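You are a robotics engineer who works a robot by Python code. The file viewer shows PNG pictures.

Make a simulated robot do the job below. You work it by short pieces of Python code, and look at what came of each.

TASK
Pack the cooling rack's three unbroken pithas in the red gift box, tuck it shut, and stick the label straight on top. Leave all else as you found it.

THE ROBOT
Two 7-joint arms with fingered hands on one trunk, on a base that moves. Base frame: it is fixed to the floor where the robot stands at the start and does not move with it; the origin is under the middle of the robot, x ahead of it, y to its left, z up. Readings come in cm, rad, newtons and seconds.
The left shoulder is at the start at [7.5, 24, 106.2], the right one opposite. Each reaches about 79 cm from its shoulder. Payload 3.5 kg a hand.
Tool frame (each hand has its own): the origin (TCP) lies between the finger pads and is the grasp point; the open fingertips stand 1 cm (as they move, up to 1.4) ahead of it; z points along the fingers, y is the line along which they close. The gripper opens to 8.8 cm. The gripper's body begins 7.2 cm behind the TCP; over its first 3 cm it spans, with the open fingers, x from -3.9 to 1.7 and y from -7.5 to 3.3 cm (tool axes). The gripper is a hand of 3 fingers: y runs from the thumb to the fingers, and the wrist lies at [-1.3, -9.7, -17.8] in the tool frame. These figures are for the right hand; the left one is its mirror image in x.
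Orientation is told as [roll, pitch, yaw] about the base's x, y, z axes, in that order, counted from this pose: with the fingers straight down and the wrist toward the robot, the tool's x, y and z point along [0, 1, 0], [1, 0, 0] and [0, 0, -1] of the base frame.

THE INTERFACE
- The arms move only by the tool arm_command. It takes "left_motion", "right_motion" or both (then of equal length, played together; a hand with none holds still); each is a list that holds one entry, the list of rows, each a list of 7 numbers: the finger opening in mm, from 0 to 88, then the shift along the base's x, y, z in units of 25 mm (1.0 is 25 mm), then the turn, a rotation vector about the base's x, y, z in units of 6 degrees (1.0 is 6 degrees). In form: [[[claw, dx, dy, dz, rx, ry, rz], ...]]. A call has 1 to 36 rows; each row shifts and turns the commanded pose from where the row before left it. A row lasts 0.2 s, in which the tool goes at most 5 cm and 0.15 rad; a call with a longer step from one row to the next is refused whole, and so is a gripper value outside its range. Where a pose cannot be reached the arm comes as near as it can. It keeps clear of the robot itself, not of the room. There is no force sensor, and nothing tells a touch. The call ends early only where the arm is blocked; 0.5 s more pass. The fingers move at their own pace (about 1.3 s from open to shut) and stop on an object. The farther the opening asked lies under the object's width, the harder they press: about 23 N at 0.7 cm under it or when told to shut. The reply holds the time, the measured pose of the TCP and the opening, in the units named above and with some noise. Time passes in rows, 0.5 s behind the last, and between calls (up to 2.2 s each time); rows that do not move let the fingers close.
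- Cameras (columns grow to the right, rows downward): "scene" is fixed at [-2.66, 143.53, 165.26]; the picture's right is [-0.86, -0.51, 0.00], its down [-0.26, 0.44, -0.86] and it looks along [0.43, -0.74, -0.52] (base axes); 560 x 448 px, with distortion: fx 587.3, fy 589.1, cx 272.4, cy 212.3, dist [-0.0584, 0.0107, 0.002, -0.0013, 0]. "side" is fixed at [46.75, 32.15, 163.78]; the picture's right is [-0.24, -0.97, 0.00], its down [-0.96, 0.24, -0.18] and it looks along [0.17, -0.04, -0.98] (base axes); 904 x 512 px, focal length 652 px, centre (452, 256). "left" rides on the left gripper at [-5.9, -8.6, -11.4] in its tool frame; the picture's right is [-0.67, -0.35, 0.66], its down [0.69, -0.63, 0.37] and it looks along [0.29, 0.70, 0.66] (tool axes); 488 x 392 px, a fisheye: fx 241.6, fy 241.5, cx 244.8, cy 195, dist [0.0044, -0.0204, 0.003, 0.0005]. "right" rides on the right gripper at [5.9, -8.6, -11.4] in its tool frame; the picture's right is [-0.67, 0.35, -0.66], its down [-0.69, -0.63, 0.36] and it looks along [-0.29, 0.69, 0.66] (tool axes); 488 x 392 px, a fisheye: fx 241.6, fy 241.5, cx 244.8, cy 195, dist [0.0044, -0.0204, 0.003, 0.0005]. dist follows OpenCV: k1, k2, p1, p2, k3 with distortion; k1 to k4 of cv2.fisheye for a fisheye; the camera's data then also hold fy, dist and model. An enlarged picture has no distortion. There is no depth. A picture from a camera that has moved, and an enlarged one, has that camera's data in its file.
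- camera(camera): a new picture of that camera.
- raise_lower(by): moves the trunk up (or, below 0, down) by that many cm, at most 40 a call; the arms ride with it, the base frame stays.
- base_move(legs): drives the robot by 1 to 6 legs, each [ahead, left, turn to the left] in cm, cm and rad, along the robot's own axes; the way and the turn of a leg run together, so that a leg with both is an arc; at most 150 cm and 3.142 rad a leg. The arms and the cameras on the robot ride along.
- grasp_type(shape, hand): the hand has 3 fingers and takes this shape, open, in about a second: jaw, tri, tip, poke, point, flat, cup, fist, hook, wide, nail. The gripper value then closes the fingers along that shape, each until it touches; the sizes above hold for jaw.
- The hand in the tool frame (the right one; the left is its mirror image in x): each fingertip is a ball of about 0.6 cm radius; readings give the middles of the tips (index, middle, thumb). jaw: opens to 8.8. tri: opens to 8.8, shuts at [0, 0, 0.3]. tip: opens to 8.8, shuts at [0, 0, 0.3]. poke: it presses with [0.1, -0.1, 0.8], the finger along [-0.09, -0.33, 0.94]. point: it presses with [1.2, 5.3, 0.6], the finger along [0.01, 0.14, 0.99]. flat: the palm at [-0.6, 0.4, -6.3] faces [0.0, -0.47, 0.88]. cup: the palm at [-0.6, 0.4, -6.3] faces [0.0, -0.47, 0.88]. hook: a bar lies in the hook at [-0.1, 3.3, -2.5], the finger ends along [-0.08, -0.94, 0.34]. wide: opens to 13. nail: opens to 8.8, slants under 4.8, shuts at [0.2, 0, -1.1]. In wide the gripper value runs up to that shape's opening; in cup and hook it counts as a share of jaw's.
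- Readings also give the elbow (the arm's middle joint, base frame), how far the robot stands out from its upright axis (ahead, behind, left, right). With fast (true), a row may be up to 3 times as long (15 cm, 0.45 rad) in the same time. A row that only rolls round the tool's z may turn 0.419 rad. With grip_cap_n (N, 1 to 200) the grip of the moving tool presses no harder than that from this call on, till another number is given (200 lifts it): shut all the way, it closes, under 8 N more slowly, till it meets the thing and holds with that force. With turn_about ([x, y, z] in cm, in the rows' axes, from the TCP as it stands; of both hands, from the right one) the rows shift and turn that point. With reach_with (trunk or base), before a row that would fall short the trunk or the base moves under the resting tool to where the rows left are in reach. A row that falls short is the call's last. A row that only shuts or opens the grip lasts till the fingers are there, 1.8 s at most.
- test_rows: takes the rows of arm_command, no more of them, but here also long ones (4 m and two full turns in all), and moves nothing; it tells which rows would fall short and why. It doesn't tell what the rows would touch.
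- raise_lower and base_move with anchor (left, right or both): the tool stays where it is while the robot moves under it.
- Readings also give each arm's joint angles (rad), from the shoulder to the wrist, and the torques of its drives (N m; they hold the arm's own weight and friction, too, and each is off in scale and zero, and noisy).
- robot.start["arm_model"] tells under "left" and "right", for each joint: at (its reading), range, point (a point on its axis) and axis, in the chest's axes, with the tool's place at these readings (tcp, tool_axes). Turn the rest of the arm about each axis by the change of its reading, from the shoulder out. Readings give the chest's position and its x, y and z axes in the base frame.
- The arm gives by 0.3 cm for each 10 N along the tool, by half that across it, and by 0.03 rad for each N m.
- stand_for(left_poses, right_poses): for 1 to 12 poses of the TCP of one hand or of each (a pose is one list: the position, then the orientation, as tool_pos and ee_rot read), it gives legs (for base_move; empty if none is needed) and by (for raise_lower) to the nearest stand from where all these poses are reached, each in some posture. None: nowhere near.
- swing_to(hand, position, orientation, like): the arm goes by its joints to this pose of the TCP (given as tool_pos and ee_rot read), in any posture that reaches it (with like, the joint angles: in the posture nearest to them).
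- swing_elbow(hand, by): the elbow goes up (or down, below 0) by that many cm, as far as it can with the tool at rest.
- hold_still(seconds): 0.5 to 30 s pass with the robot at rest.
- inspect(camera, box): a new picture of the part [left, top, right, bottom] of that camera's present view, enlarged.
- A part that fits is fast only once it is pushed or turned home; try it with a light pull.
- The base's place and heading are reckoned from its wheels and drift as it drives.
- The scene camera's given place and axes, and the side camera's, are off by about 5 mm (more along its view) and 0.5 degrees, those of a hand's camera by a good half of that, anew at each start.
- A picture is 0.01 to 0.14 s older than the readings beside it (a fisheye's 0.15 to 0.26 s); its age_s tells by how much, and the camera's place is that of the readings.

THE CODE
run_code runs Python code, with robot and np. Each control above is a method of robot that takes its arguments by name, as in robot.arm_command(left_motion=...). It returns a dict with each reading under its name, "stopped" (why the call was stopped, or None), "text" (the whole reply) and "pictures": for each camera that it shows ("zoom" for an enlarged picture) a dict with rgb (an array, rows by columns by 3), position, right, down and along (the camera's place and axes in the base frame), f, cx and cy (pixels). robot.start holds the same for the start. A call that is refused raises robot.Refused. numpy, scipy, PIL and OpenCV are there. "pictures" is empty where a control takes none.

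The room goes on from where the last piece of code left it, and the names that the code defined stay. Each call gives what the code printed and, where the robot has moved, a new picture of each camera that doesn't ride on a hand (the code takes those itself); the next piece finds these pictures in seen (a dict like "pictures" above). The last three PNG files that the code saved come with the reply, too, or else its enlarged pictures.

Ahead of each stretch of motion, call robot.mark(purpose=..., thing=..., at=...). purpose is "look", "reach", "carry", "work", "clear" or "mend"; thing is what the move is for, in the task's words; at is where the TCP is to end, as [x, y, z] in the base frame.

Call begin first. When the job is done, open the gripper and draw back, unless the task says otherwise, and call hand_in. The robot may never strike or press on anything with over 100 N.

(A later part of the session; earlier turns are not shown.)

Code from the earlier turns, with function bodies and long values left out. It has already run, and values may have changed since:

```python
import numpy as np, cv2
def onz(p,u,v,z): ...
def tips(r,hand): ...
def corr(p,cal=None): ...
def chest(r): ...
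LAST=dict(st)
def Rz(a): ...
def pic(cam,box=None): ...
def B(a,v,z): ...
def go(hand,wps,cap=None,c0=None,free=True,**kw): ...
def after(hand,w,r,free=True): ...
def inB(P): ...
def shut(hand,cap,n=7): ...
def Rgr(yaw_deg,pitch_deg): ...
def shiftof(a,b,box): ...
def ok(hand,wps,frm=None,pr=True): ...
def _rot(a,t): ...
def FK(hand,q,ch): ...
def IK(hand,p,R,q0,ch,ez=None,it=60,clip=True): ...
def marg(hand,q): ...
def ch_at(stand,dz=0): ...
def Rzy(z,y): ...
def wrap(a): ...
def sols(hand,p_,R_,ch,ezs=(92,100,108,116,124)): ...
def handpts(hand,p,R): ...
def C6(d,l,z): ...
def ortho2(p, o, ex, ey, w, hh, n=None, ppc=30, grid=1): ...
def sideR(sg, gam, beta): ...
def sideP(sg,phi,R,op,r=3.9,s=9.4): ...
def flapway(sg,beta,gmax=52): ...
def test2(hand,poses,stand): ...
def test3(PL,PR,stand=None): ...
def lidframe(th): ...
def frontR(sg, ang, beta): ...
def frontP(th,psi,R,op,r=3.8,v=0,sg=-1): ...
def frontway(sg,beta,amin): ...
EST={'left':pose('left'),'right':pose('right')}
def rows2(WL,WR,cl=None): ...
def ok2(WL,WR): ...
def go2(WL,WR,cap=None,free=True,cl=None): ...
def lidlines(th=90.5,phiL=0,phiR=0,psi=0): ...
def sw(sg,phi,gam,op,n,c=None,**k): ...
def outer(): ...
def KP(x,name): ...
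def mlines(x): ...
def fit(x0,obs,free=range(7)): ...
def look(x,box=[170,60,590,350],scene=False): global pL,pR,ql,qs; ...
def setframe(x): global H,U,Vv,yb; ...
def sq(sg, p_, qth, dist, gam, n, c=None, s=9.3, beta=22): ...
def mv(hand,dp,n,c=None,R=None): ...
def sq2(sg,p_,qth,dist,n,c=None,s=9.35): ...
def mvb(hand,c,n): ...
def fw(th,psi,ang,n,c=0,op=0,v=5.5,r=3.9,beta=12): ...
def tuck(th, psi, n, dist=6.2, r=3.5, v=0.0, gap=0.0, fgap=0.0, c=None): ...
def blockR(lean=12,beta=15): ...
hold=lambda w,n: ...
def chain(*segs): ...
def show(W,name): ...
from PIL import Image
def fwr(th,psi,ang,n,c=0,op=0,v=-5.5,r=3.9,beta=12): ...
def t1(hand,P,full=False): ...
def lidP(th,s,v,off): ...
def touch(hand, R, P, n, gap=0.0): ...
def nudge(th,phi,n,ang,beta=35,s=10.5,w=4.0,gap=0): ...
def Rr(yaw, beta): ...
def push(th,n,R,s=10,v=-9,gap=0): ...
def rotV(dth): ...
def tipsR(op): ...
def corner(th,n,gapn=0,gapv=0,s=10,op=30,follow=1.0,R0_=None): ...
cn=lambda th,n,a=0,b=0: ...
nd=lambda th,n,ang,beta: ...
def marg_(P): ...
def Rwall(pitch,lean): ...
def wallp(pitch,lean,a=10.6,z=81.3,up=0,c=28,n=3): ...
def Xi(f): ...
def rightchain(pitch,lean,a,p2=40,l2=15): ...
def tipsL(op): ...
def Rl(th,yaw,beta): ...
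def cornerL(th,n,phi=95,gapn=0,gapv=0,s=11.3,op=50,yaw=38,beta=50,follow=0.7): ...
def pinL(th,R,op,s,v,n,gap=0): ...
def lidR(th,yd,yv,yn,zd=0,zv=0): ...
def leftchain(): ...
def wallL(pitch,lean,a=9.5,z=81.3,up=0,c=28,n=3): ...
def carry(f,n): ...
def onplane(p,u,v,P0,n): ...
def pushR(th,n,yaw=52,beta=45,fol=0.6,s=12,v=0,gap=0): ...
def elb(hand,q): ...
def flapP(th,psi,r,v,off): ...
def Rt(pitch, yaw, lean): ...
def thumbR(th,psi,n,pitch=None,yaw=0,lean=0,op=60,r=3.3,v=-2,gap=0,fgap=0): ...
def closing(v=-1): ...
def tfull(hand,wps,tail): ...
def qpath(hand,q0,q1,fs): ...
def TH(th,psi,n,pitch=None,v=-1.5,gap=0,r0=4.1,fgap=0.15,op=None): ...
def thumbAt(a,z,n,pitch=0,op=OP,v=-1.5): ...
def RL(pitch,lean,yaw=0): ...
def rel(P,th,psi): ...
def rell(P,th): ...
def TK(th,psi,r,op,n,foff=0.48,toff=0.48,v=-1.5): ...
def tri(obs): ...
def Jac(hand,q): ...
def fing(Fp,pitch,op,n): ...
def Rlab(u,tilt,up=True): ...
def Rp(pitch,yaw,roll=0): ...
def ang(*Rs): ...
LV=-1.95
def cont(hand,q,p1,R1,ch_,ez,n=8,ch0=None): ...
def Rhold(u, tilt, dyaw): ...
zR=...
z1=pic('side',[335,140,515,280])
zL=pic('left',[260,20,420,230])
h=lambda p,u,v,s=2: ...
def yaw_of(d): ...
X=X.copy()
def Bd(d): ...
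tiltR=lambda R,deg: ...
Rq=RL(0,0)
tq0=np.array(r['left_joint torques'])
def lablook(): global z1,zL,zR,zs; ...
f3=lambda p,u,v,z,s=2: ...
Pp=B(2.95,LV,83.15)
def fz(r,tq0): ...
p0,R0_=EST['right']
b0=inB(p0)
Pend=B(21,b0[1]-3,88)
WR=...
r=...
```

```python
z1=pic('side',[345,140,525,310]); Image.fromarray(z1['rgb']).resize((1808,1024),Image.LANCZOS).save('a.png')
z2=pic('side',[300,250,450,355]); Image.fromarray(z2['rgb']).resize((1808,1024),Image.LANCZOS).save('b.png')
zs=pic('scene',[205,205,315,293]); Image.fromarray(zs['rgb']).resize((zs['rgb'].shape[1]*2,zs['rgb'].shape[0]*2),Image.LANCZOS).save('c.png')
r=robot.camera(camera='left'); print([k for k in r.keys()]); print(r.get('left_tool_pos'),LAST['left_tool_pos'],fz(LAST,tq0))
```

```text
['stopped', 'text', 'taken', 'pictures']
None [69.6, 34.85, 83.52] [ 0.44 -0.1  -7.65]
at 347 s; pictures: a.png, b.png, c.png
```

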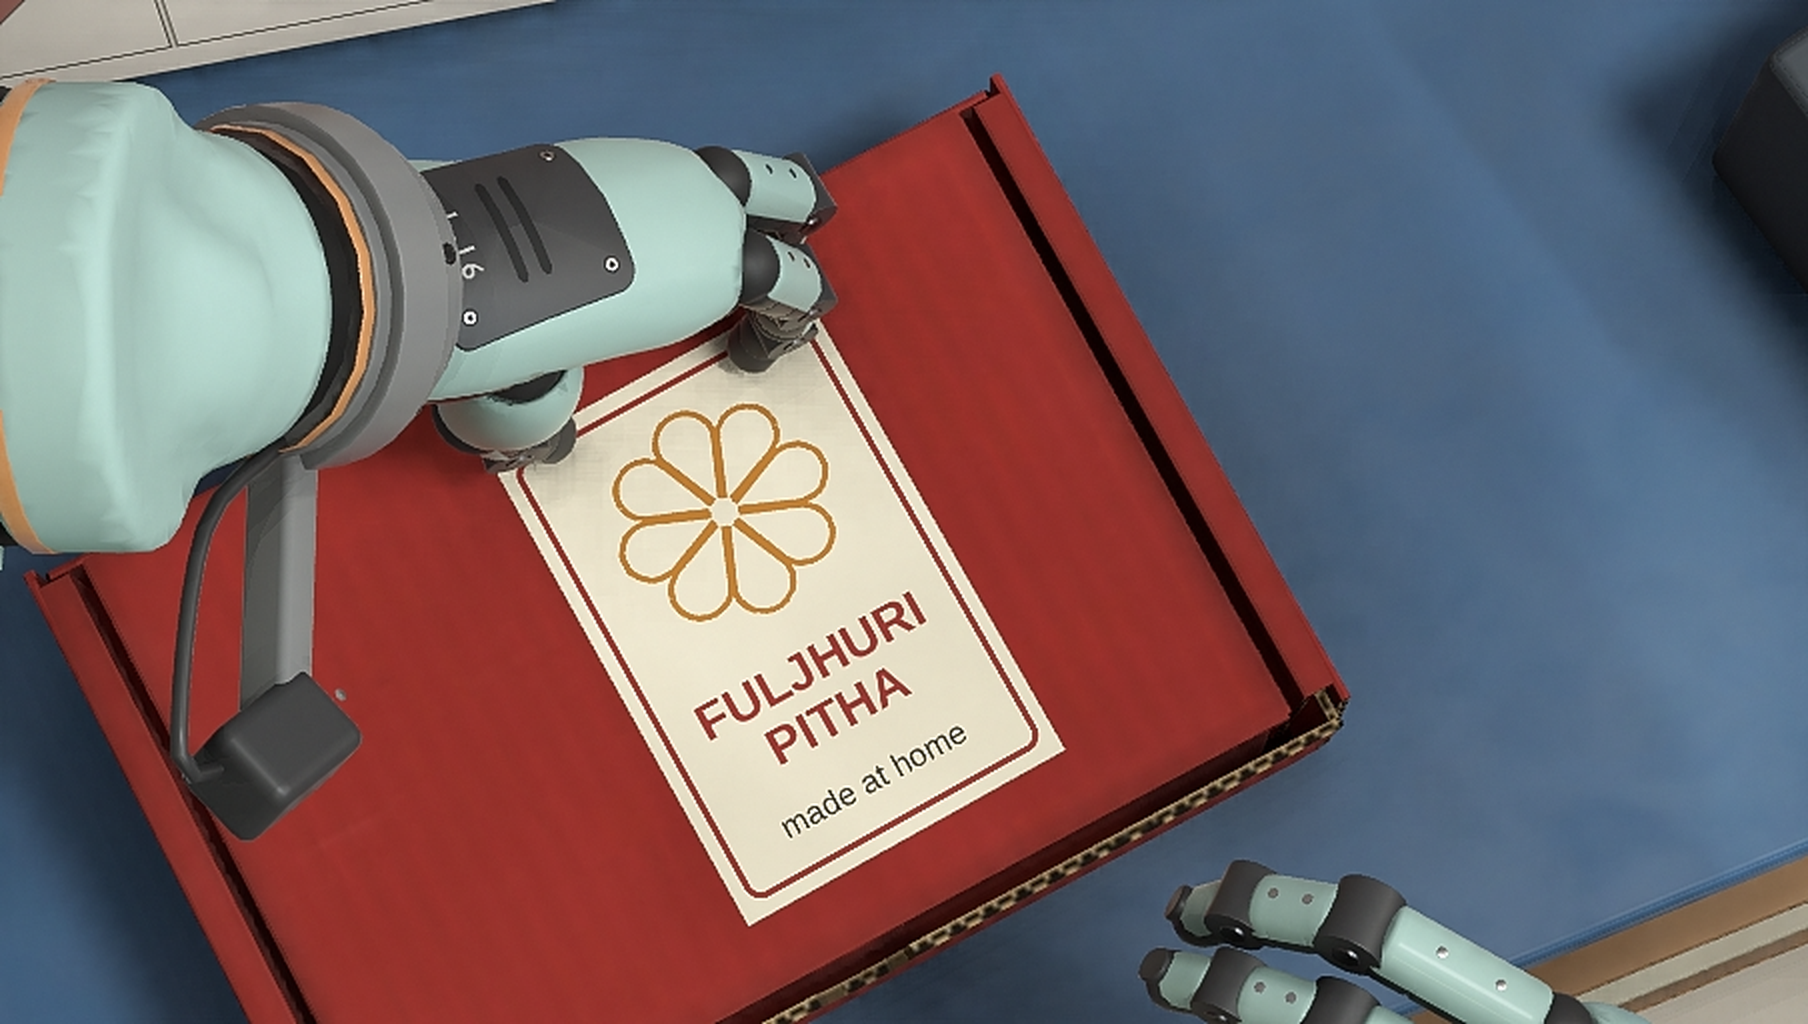

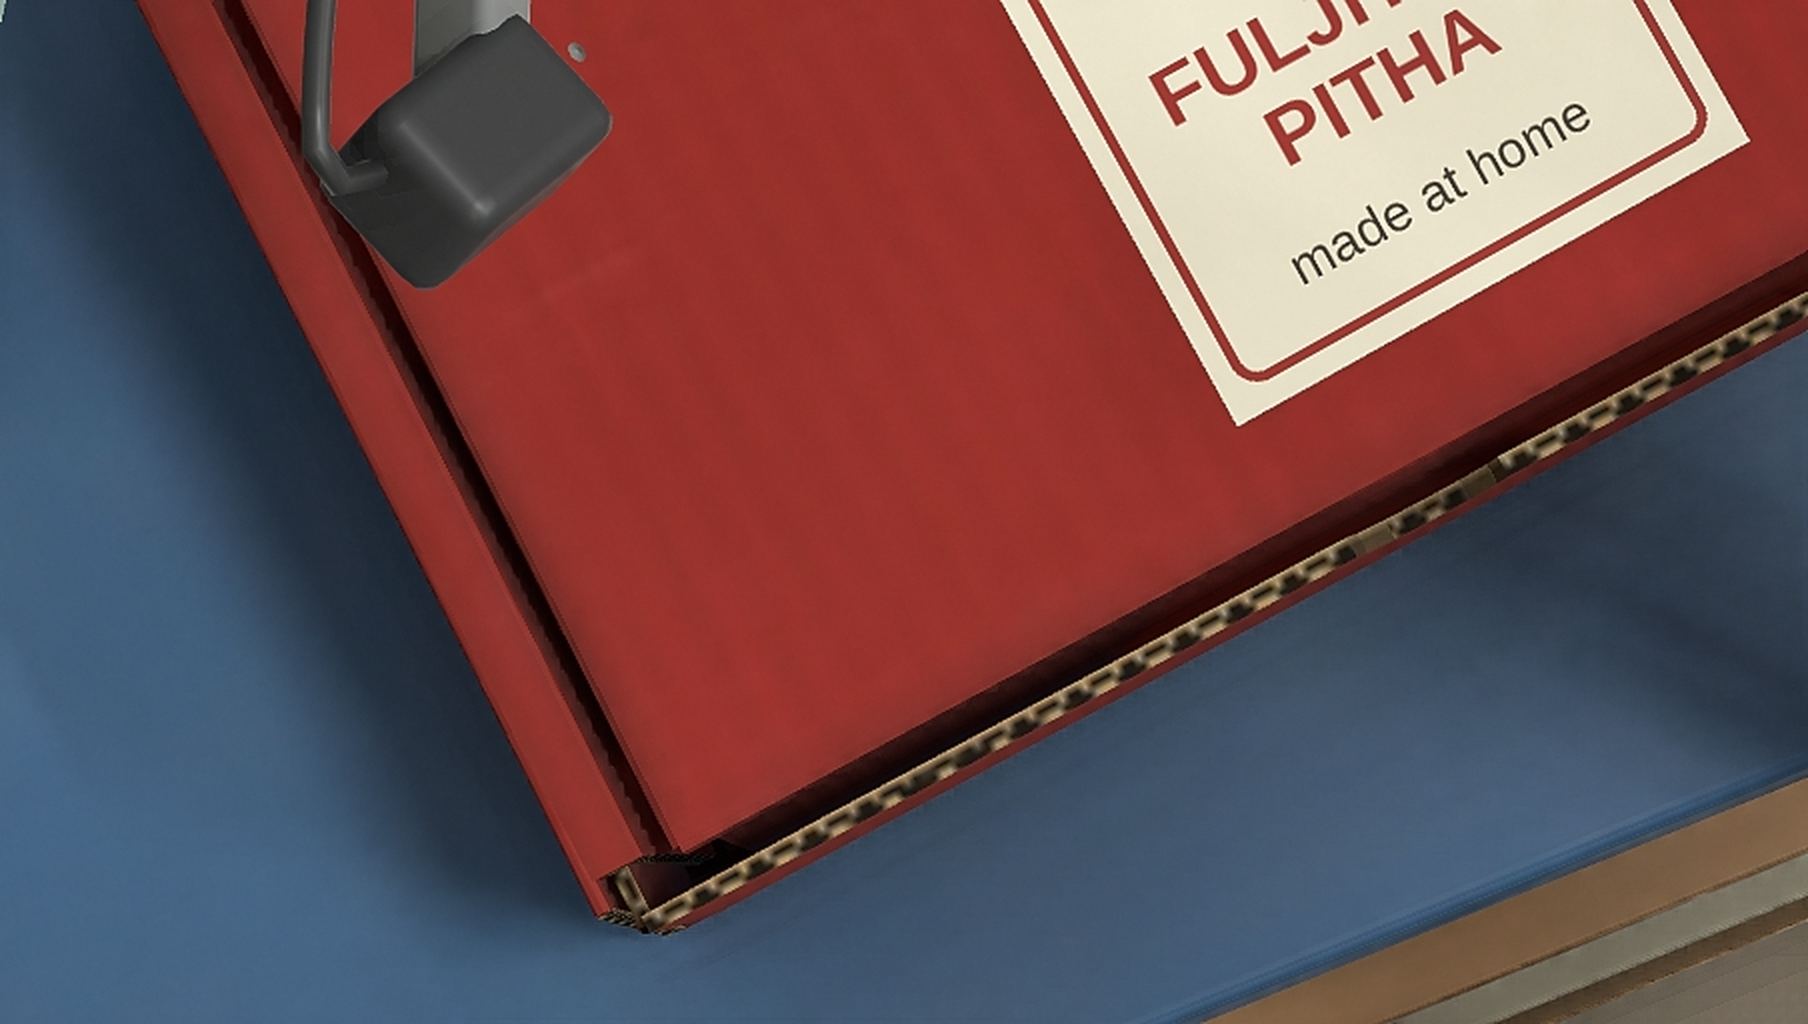

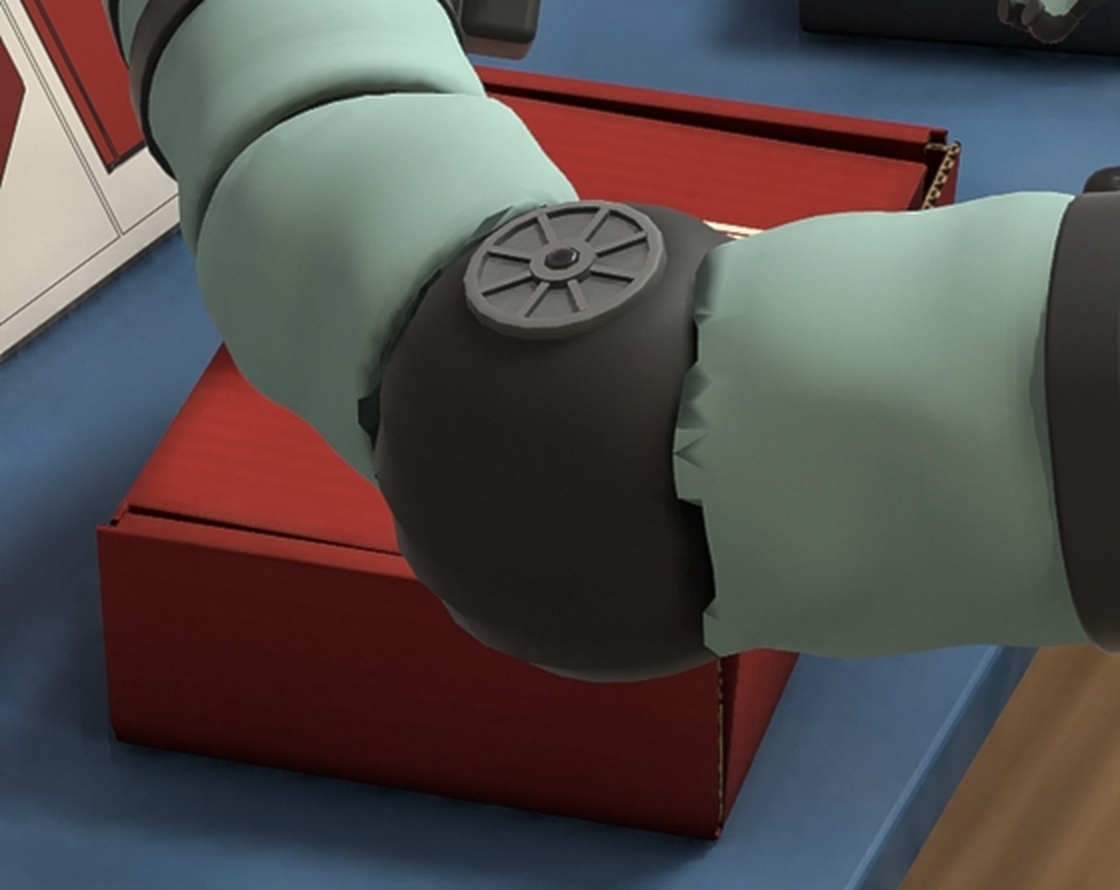

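```python
g3=lambda p,u,v,z=82.6: np.r_[np.array(onz(corr(p),u/2,v/2,z))[:2],z]
C={'bR':g3(z1,1000,72),'fR':g3(z1,1351,698),'bL':g3(z1,23,574),'fL':g3(z2,595,917)}
ys=[yaw_of(C['bR']-C['fR']),yaw_of(C['bL']-C['fL']),yaw_of(C['bL']-C['bR'])-90,yaw_of(C['fL']-C['fR'])-90]; print(np.round(ys,2))
yw=np.radians(np.average(ys,weights=[1,1,2,2])); cen=sum(C.values())/4
X=X.copy(); X[2]=yw; X[:2]=(cen+7.425*np.array([np.cos(yw),np.sin(yw),0]))[:2]; setframe(X); print(X[:2],np.degrees(yw))
for nm,(u,v) in {'nL':(749,926),'nR':(1065,749),'leftedge':(498,474),'rightedge':(821,323),'far1':(578,409),'far2':(726,331)}.items(): print(nm,inB(g3(z1,u,v,82.4)))
print('lid fR',[ (inB(P),e) for P,e in [tri([h(z1,1290,715),h(zs,924,163)])]])
print('wall fR',[ (inB(P),e) for P,e in [tri([h(z1,1351,698),h(zs,946,130)])]])
print('lid bL',[ (inB(P),e) for P,e in [tri([h(z1,82,563),h(zs,130,505)])]])
print(inB(np.array(tips(LAST,'left'))))
```

```text
[14.29 14.26 14.27 14.23]
[71.12 37.13] 14.257274740590718
nL [13.5   1.65 82.4 ]
nR [13.33 -5.94 82.4 ]
leftedge [ 2.39  1.89 82.4 ]
rightedge [ 2.7  -5.72 82.4 ]
far1 [ 1.92 -0.26 82.4 ]
far2 [ 1.89 -3.85 82.4 ]
lid fR [(array([ 14.87, -10.48,  82.23]), [0.03, 0.03])]
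wall fR [(array([ 15.19, -11.74,  82.58]), [0.05, 0.05])]
lid bL [(array([ 0.  , 10.53, 82.54]), [0.03, 0.03])]
[[ 2.51 -4.15 83.21]
 [ 0.92 -4.05 83.2 ]
 [ 2.07  0.56 83.23]]
at 347 s; pictures: none, as the robot has not moved
```

```python
Rq=RL(0,0); print(inB(EST['left'][0]))
def dab(a,z):
    p0,_=EST['left']; b=inB(p0); v=-1.93-0.021*(a-2)
    return [(np.r_[p0[:2],84.05],EST['left'][1],35,2),(B(a,v,84.1),Rq,35,3),(B(a,v,z),Rq,35,3)]
for a,z in [(4.9,83.12),(7.6,83.06),(10.2,83.0),(12.3,82.95)]:
    W=dab(a,z)
    if not ok('left',W,pr=False): print('no reach',a); break
    robot.mark(purpose='work',thing='label',at=[float(x) for x in W[-1][0]])
    r=go('left',W,free=False); print(a,inB(np.array(tips(LAST,'left')))[:,2],fz(r,tq0))
    if r['stopped']: break
z1=pic('side',[300,140,525,355]); Image.fromarray(z1['rgb']).resize((1808,1024),Image.LANCZOS).save('a.png')
pL=pic('left'); pR=pic('right'); Image.fromarray(np.hstack([pL['rgb'],pR['rgb']])).resize((1952,784),Image.LANCZOS).save('b.png')
```

```text
[ 2.09 -1.84 83.15]
left stopped None pos [66.78 33.93 83.51] err [-0.08 -0.07  0.39] roterr [-0.13  0.03 -0.  ] w 3.56 q [ 1.49  0.65 -1.09  1.39 -1.81  1.21  2.28]
4.9 [83.22 83.2  83.19] [ 1.34 -2.3  -9.03]
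left stopped None pos [64.18 33.25 83.36] err [-0.07 -0.03  0.3 ] roterr [-0.04  0.17 -0.  ] w 3.5 q [ 1.47  0.68 -1.1   1.52 -1.86  1.19  2.4 ]
7.6 [83.06 83.02 83.09] [ 2.69 -3.37 -7.3 ]
left stopped None pos [61.68 32.53 83.39] err [-0.07 -0.05  0.39] roterr [0.05 0.25 0.06] w 3.47 q [ 1.45  0.71 -1.11  1.64 -1.92  1.18  2.5 ]
10.2 [83.09 83.04 83.12] [ 3.17 -3.29 -8.23]
left stopped None pos [59.68 31.99 83.26] err [-0.04 -0.03  0.31] roterr [-0.35 -0.03 -0.  ] w 3.46 q [ 1.43  0.73 -1.11  1.74 -1.97  1.16  2.59]
12.3 [82.97 82.92 82.98] [ 0.66 -2.3  -9.21]
at 354 s; pictures: scene, side, a.png, b.png
```

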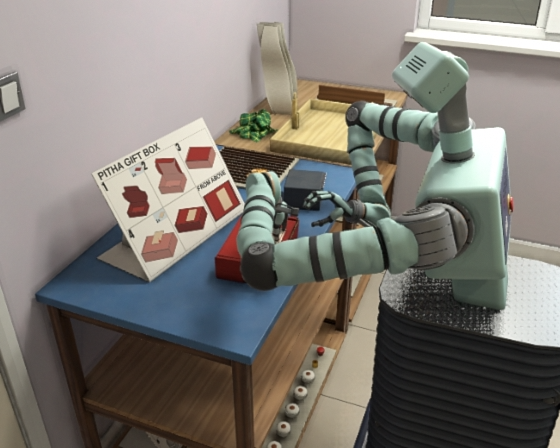

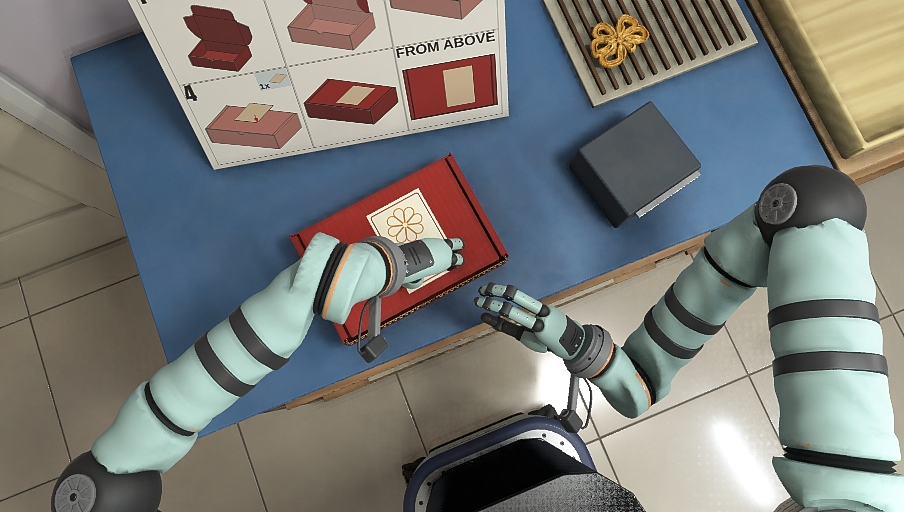

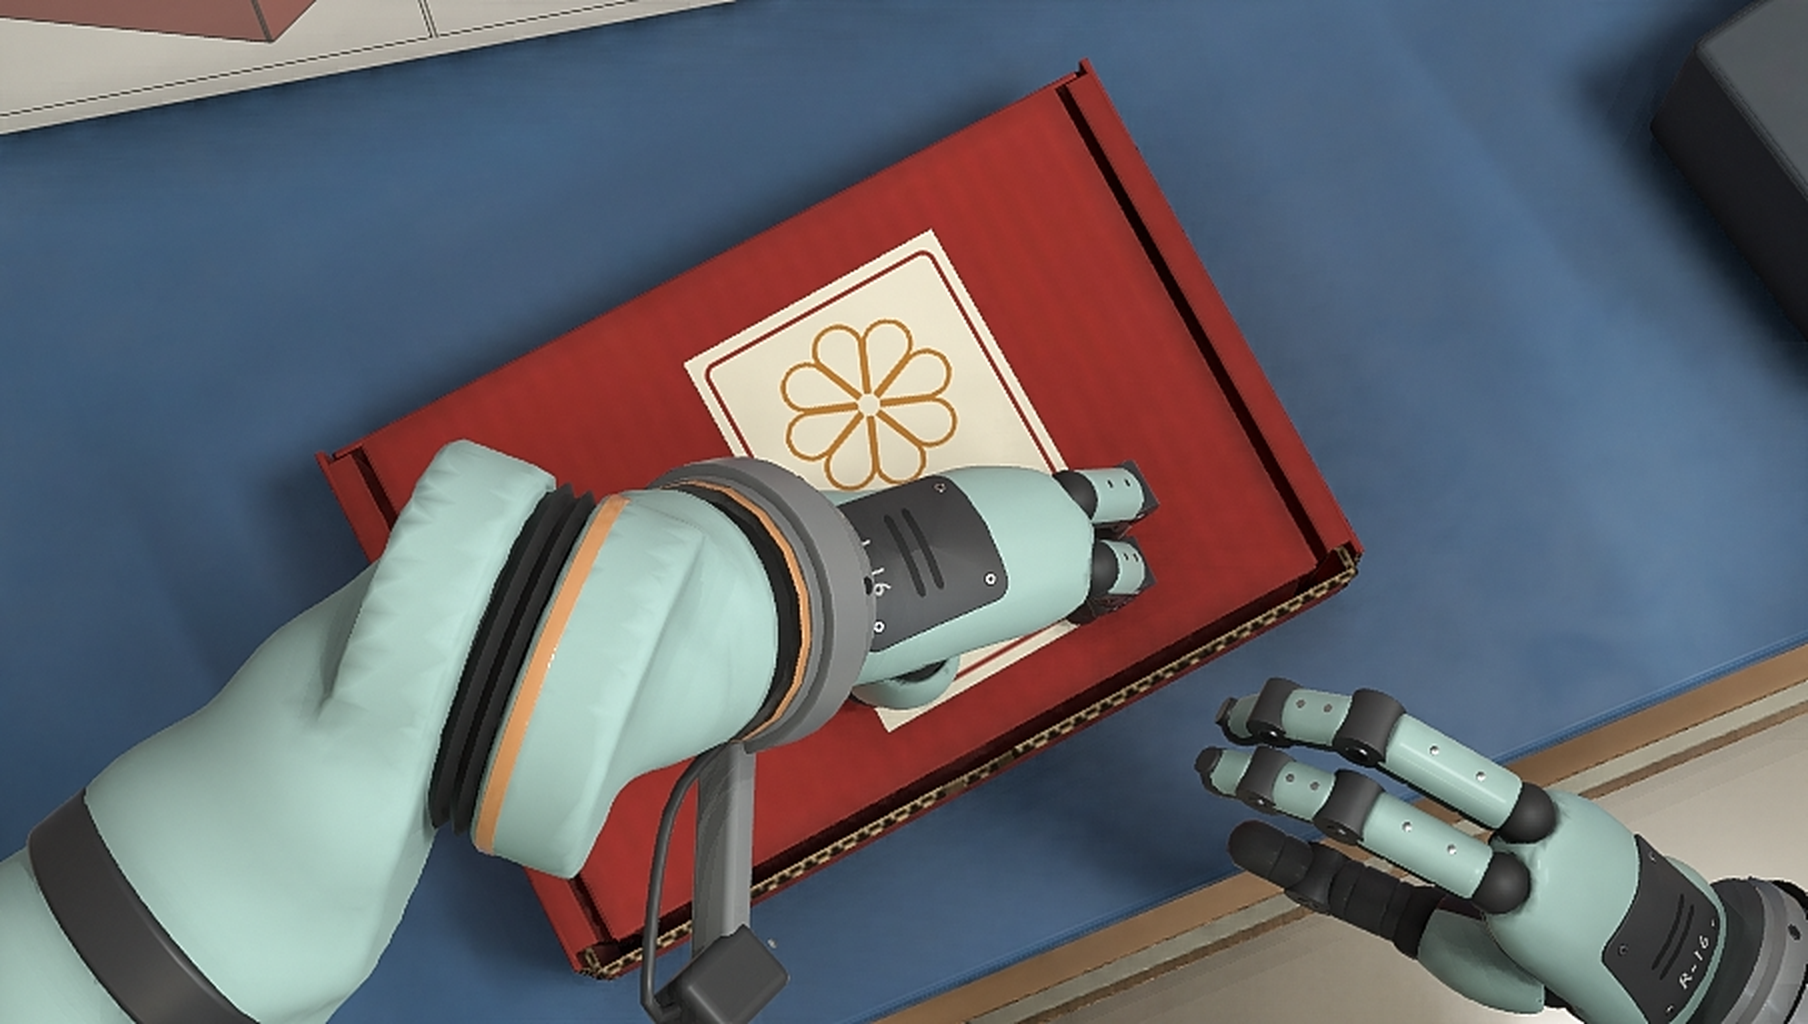

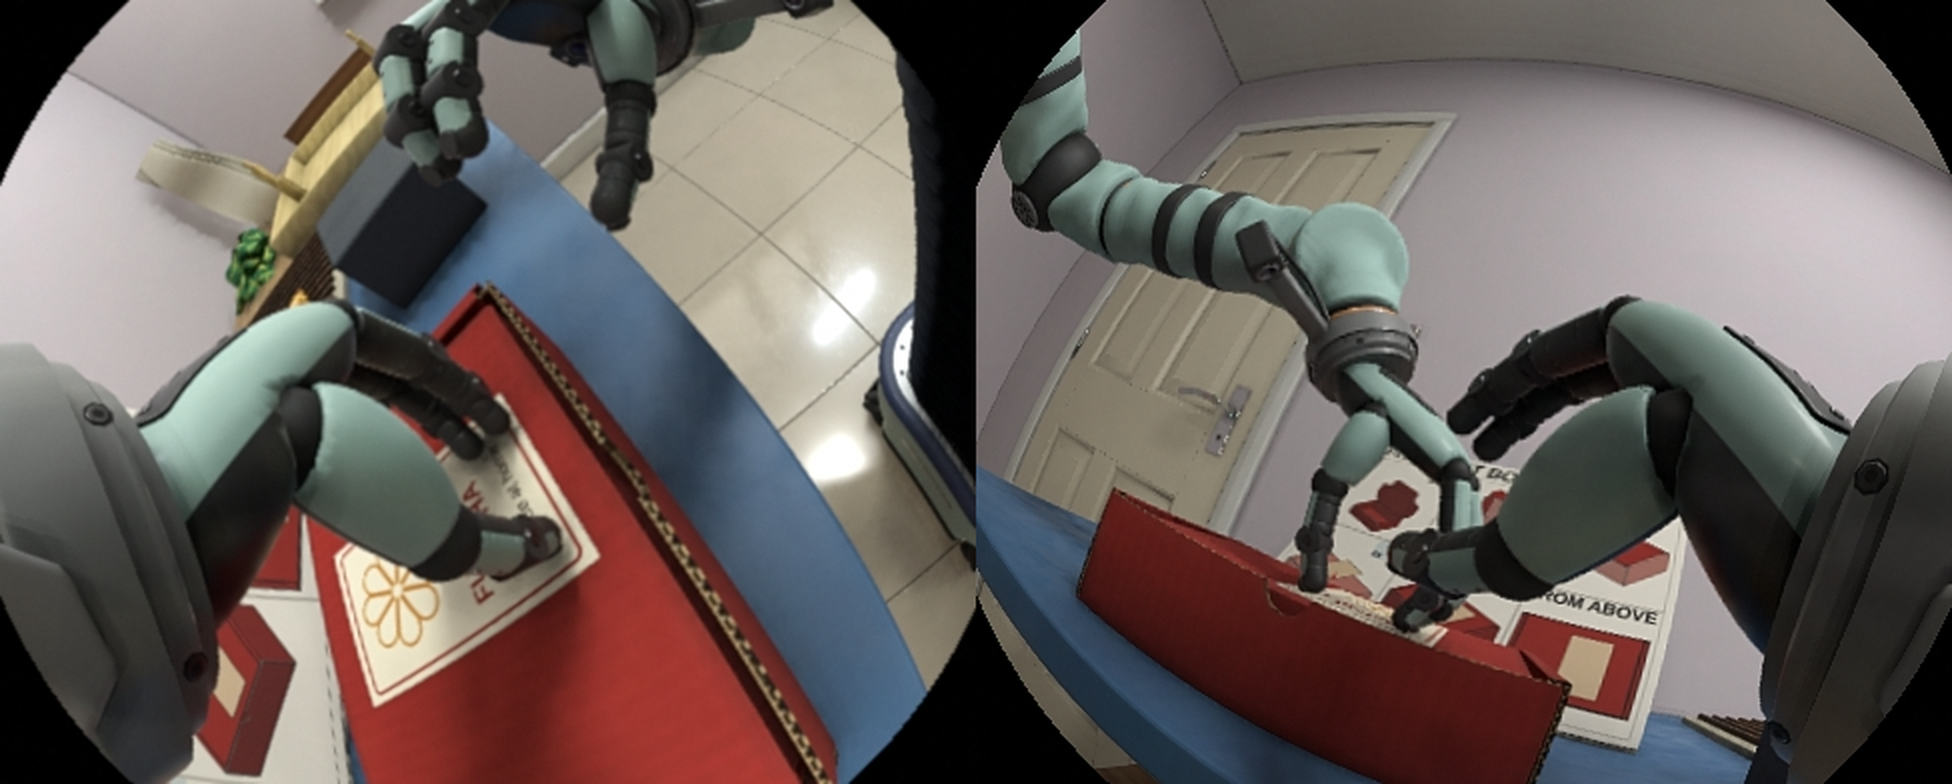

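```python
pl,Rl0=EST['left']; pr,Rr0=EST['right']
PLe=np.array([55,54,98.]); PRe=np.array([48,13,92.])
WL=[(pl+[0,0,1.2],Rl0,35,2),(pl+[0,0.5,5],Rl0,45,2),(PLe,RL(0,12),85,8)]
WR=[(pr+[-0.8,-0.8,0.4],Rr0,45,2),(pr+[-2,-3,1.2],Rr0,55,2),(PRe,Rr0,88,8)]
if ok2(WL,WR):
    robot.mark(purpose='clear',thing='gift box',at=[float(x) for x in PLe])
    r=go2(WL,WR)
    z1=pic('side',[280,140,525,355]); Image.fromarray(z1['rgb']).resize((1808,1024),Image.LANCZOS).save('a.png')
    zs=pic('scene',[205,200,315,293]); Image.fromarray(zs['rgb']).resize((zs['rgb'].shape[1]*2,zs['rgb'].shape[0]*2),Image.LANCZOS).save('b.png')
    pL=pic('left'); pR=pic('right'); Image.fromarray(np.hstack([pL['rgb'],pR['rgb']])).resize((1952,784),Image.LANCZOS).save('c.png')
```

```text
(12, np.float64(4.27), np.float64(0.038)) (12, np.float64(1.93), np.float64(0.0)) every row is in reach
left stopped None pos [55.08 54.11 97.98] err [ 0.08  0.11 -0.02] roterr [-0.06 -0.13 -0.09] w 8.41 q [ 1.16  1.43 -0.6   1.89 -1.3   1.36  1.98]
right stopped None pos [48.18 13.16 91.91] err [ 0.18  0.16 -0.09] roterr [-0.11  0.01 -0.08] w 8.75 q [ 1.58  1.52 -2.57  2.5  -1.19 -1.9  -2.93]
at 358 s; pictures: scene, side, a.png, b.png, c.png
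```

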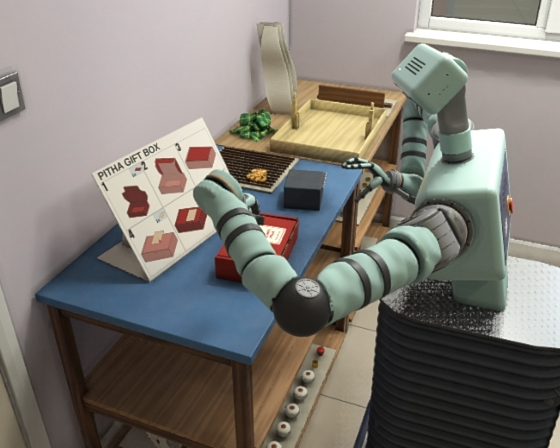

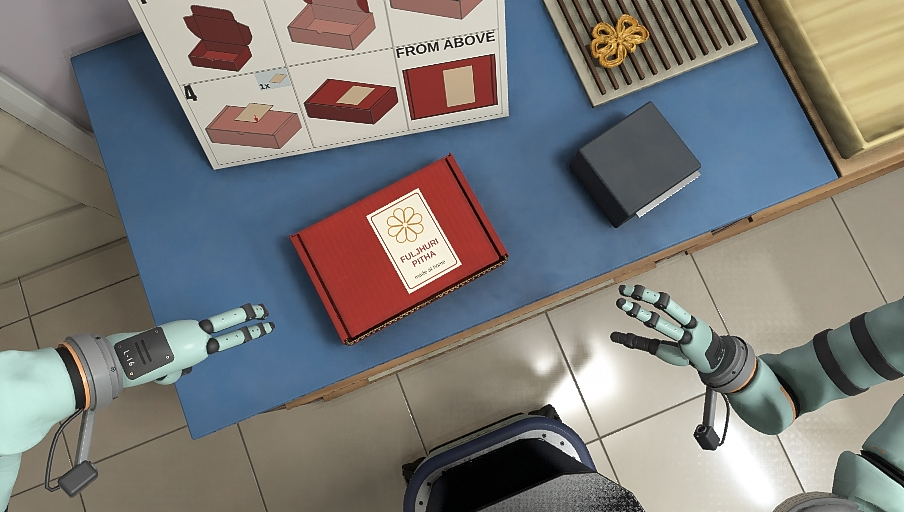

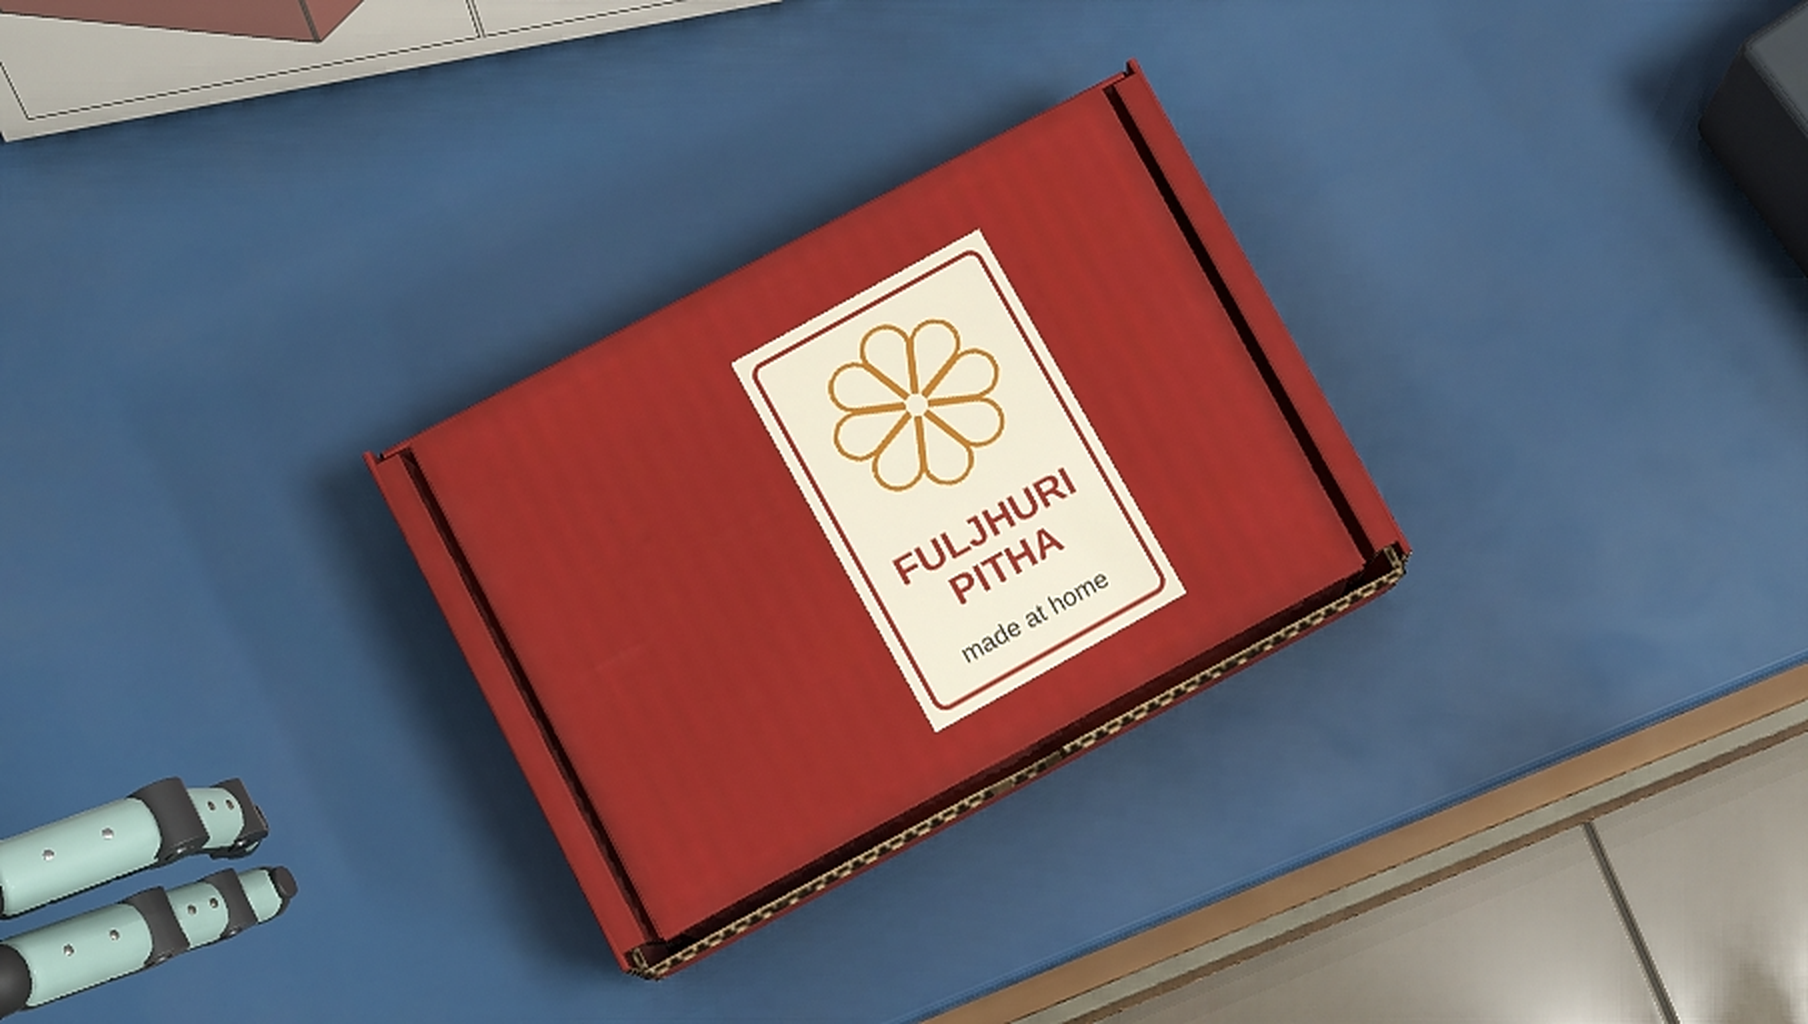

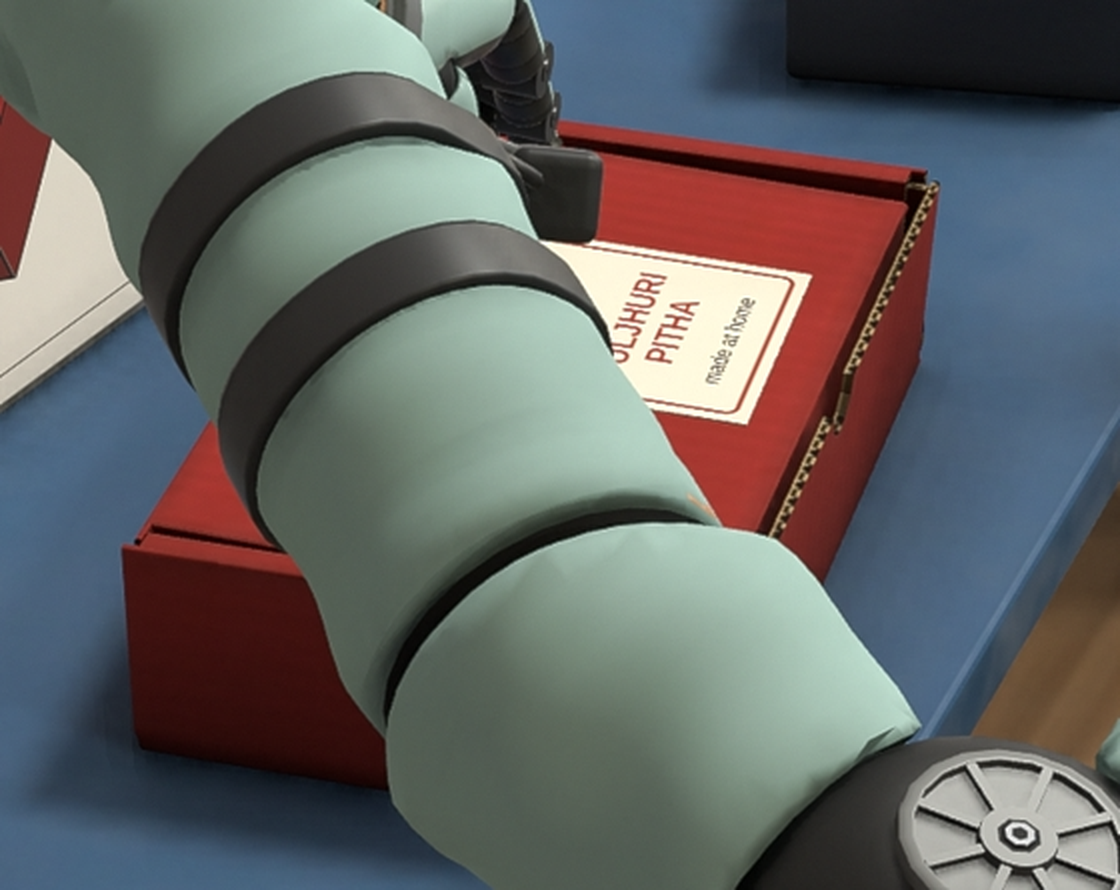

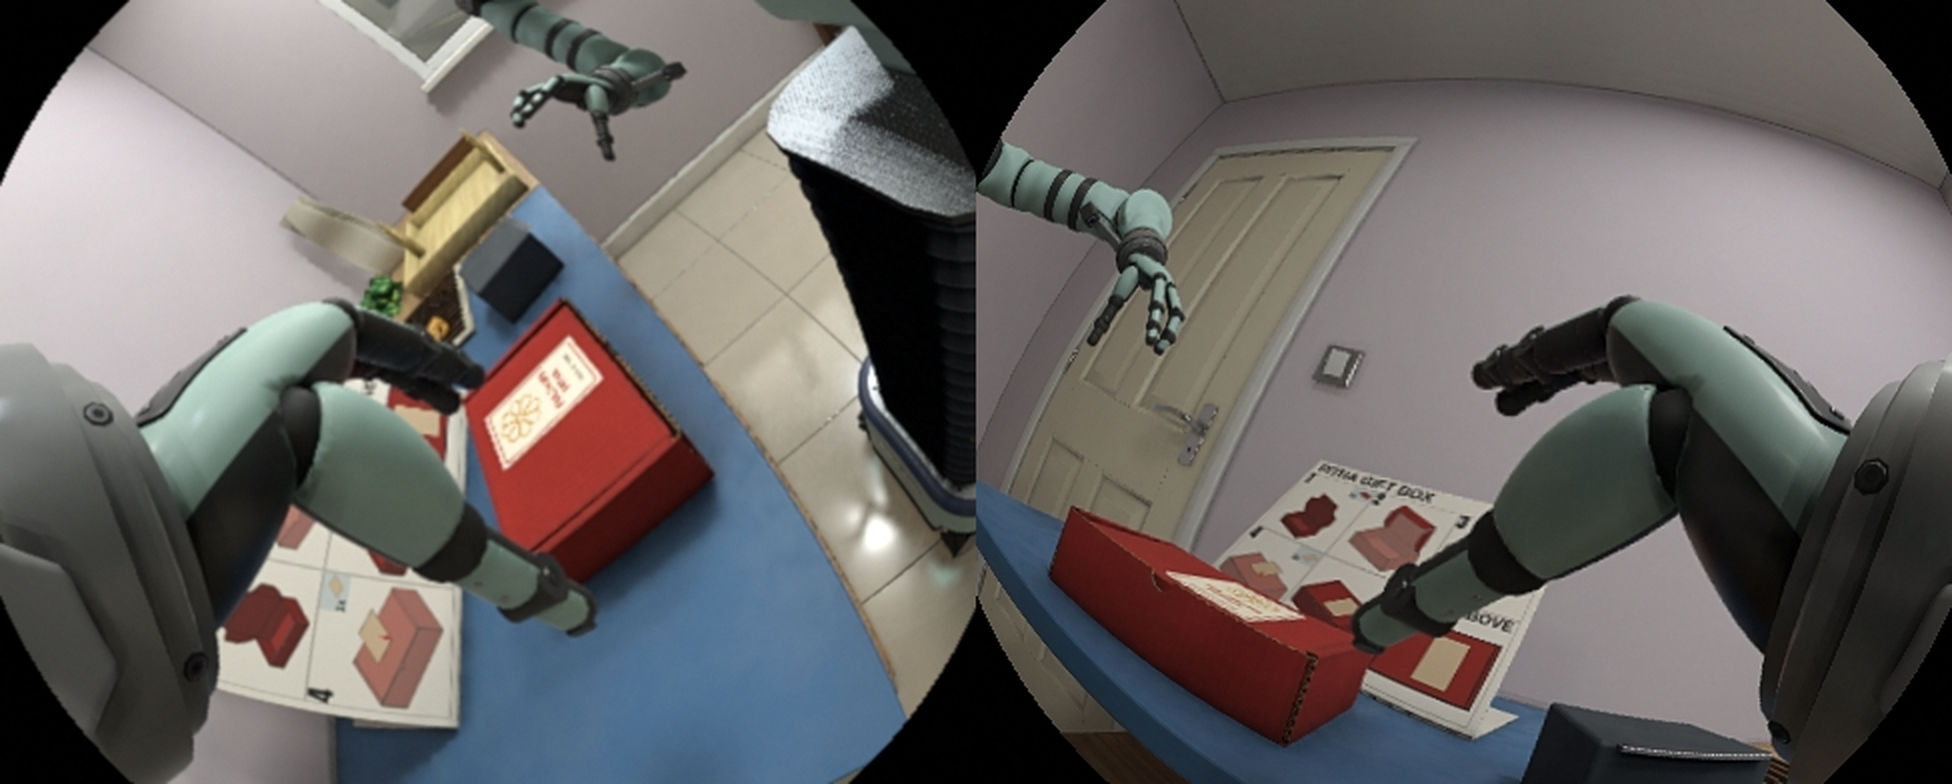

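```python
C={'bR':g3(z1,1136,58),'fR':g3(z1,1411,552),'bL':g3(z1,363,453),'fL':g3(z1,622,968)}
ys=[yaw_of(C['bR']-C['fR']),yaw_of(C['bL']-C['fL']),yaw_of(C['bL']-C['bR'])-90,yaw_of(C['fL']-C['fR'])-90]
Lc={'fL':g3(z1,732,363,82.5),'fR':g3(z1,979,228,82.5),'nL':g3(z1,936,732,82.35),'nR':g3(z1,1186,594,82.35)}
yl=[yaw_of(Lc['fR']-Lc['nR']),yaw_of(Lc['fL']-Lc['nL']),yaw_of(Lc['fL']-Lc['fR'])-90,yaw_of(Lc['nL']-Lc['nR'])-90]
print('box yaw',np.round(ys,2),'label yaw',np.round(yl,2),'label centre',inB(sum(Lc.values())/4),'box centre',sum(C.values())/4,'orig centre',np.array([71.16,36.14])-7.425*np.array([np.cos(np.radians(8.1)),np.sin(np.radians(8.1))]))
zR=pic('right',[30,240,200,380]); Image.fromarray(zR['rgb']).resize((1200,1200),Image.LANCZOS).save('a.png')
s0=robot.start['pictures']
now=pic('side')['rgb']; Image.fromarray(np.vstack([s0['side']['rgb'],now])).save('b.png')
now=pic('scene')['rgb']; Image.fromarray(np.hstack([s0['scene']['rgb'],now])).resize((1680,672),Image.LANCZOS).save('c.png')
```

```text
box yaw [14.12 14.3  14.14 14.04] label yaw [15.2  15.4  15.65 15.25] label centre [ 7.69 -2.03 82.42] box centre [63.94 35.29 82.6 ] orig centre [63.81 35.09]
at 358 s; pictures: a.png, b.png, c.png
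```

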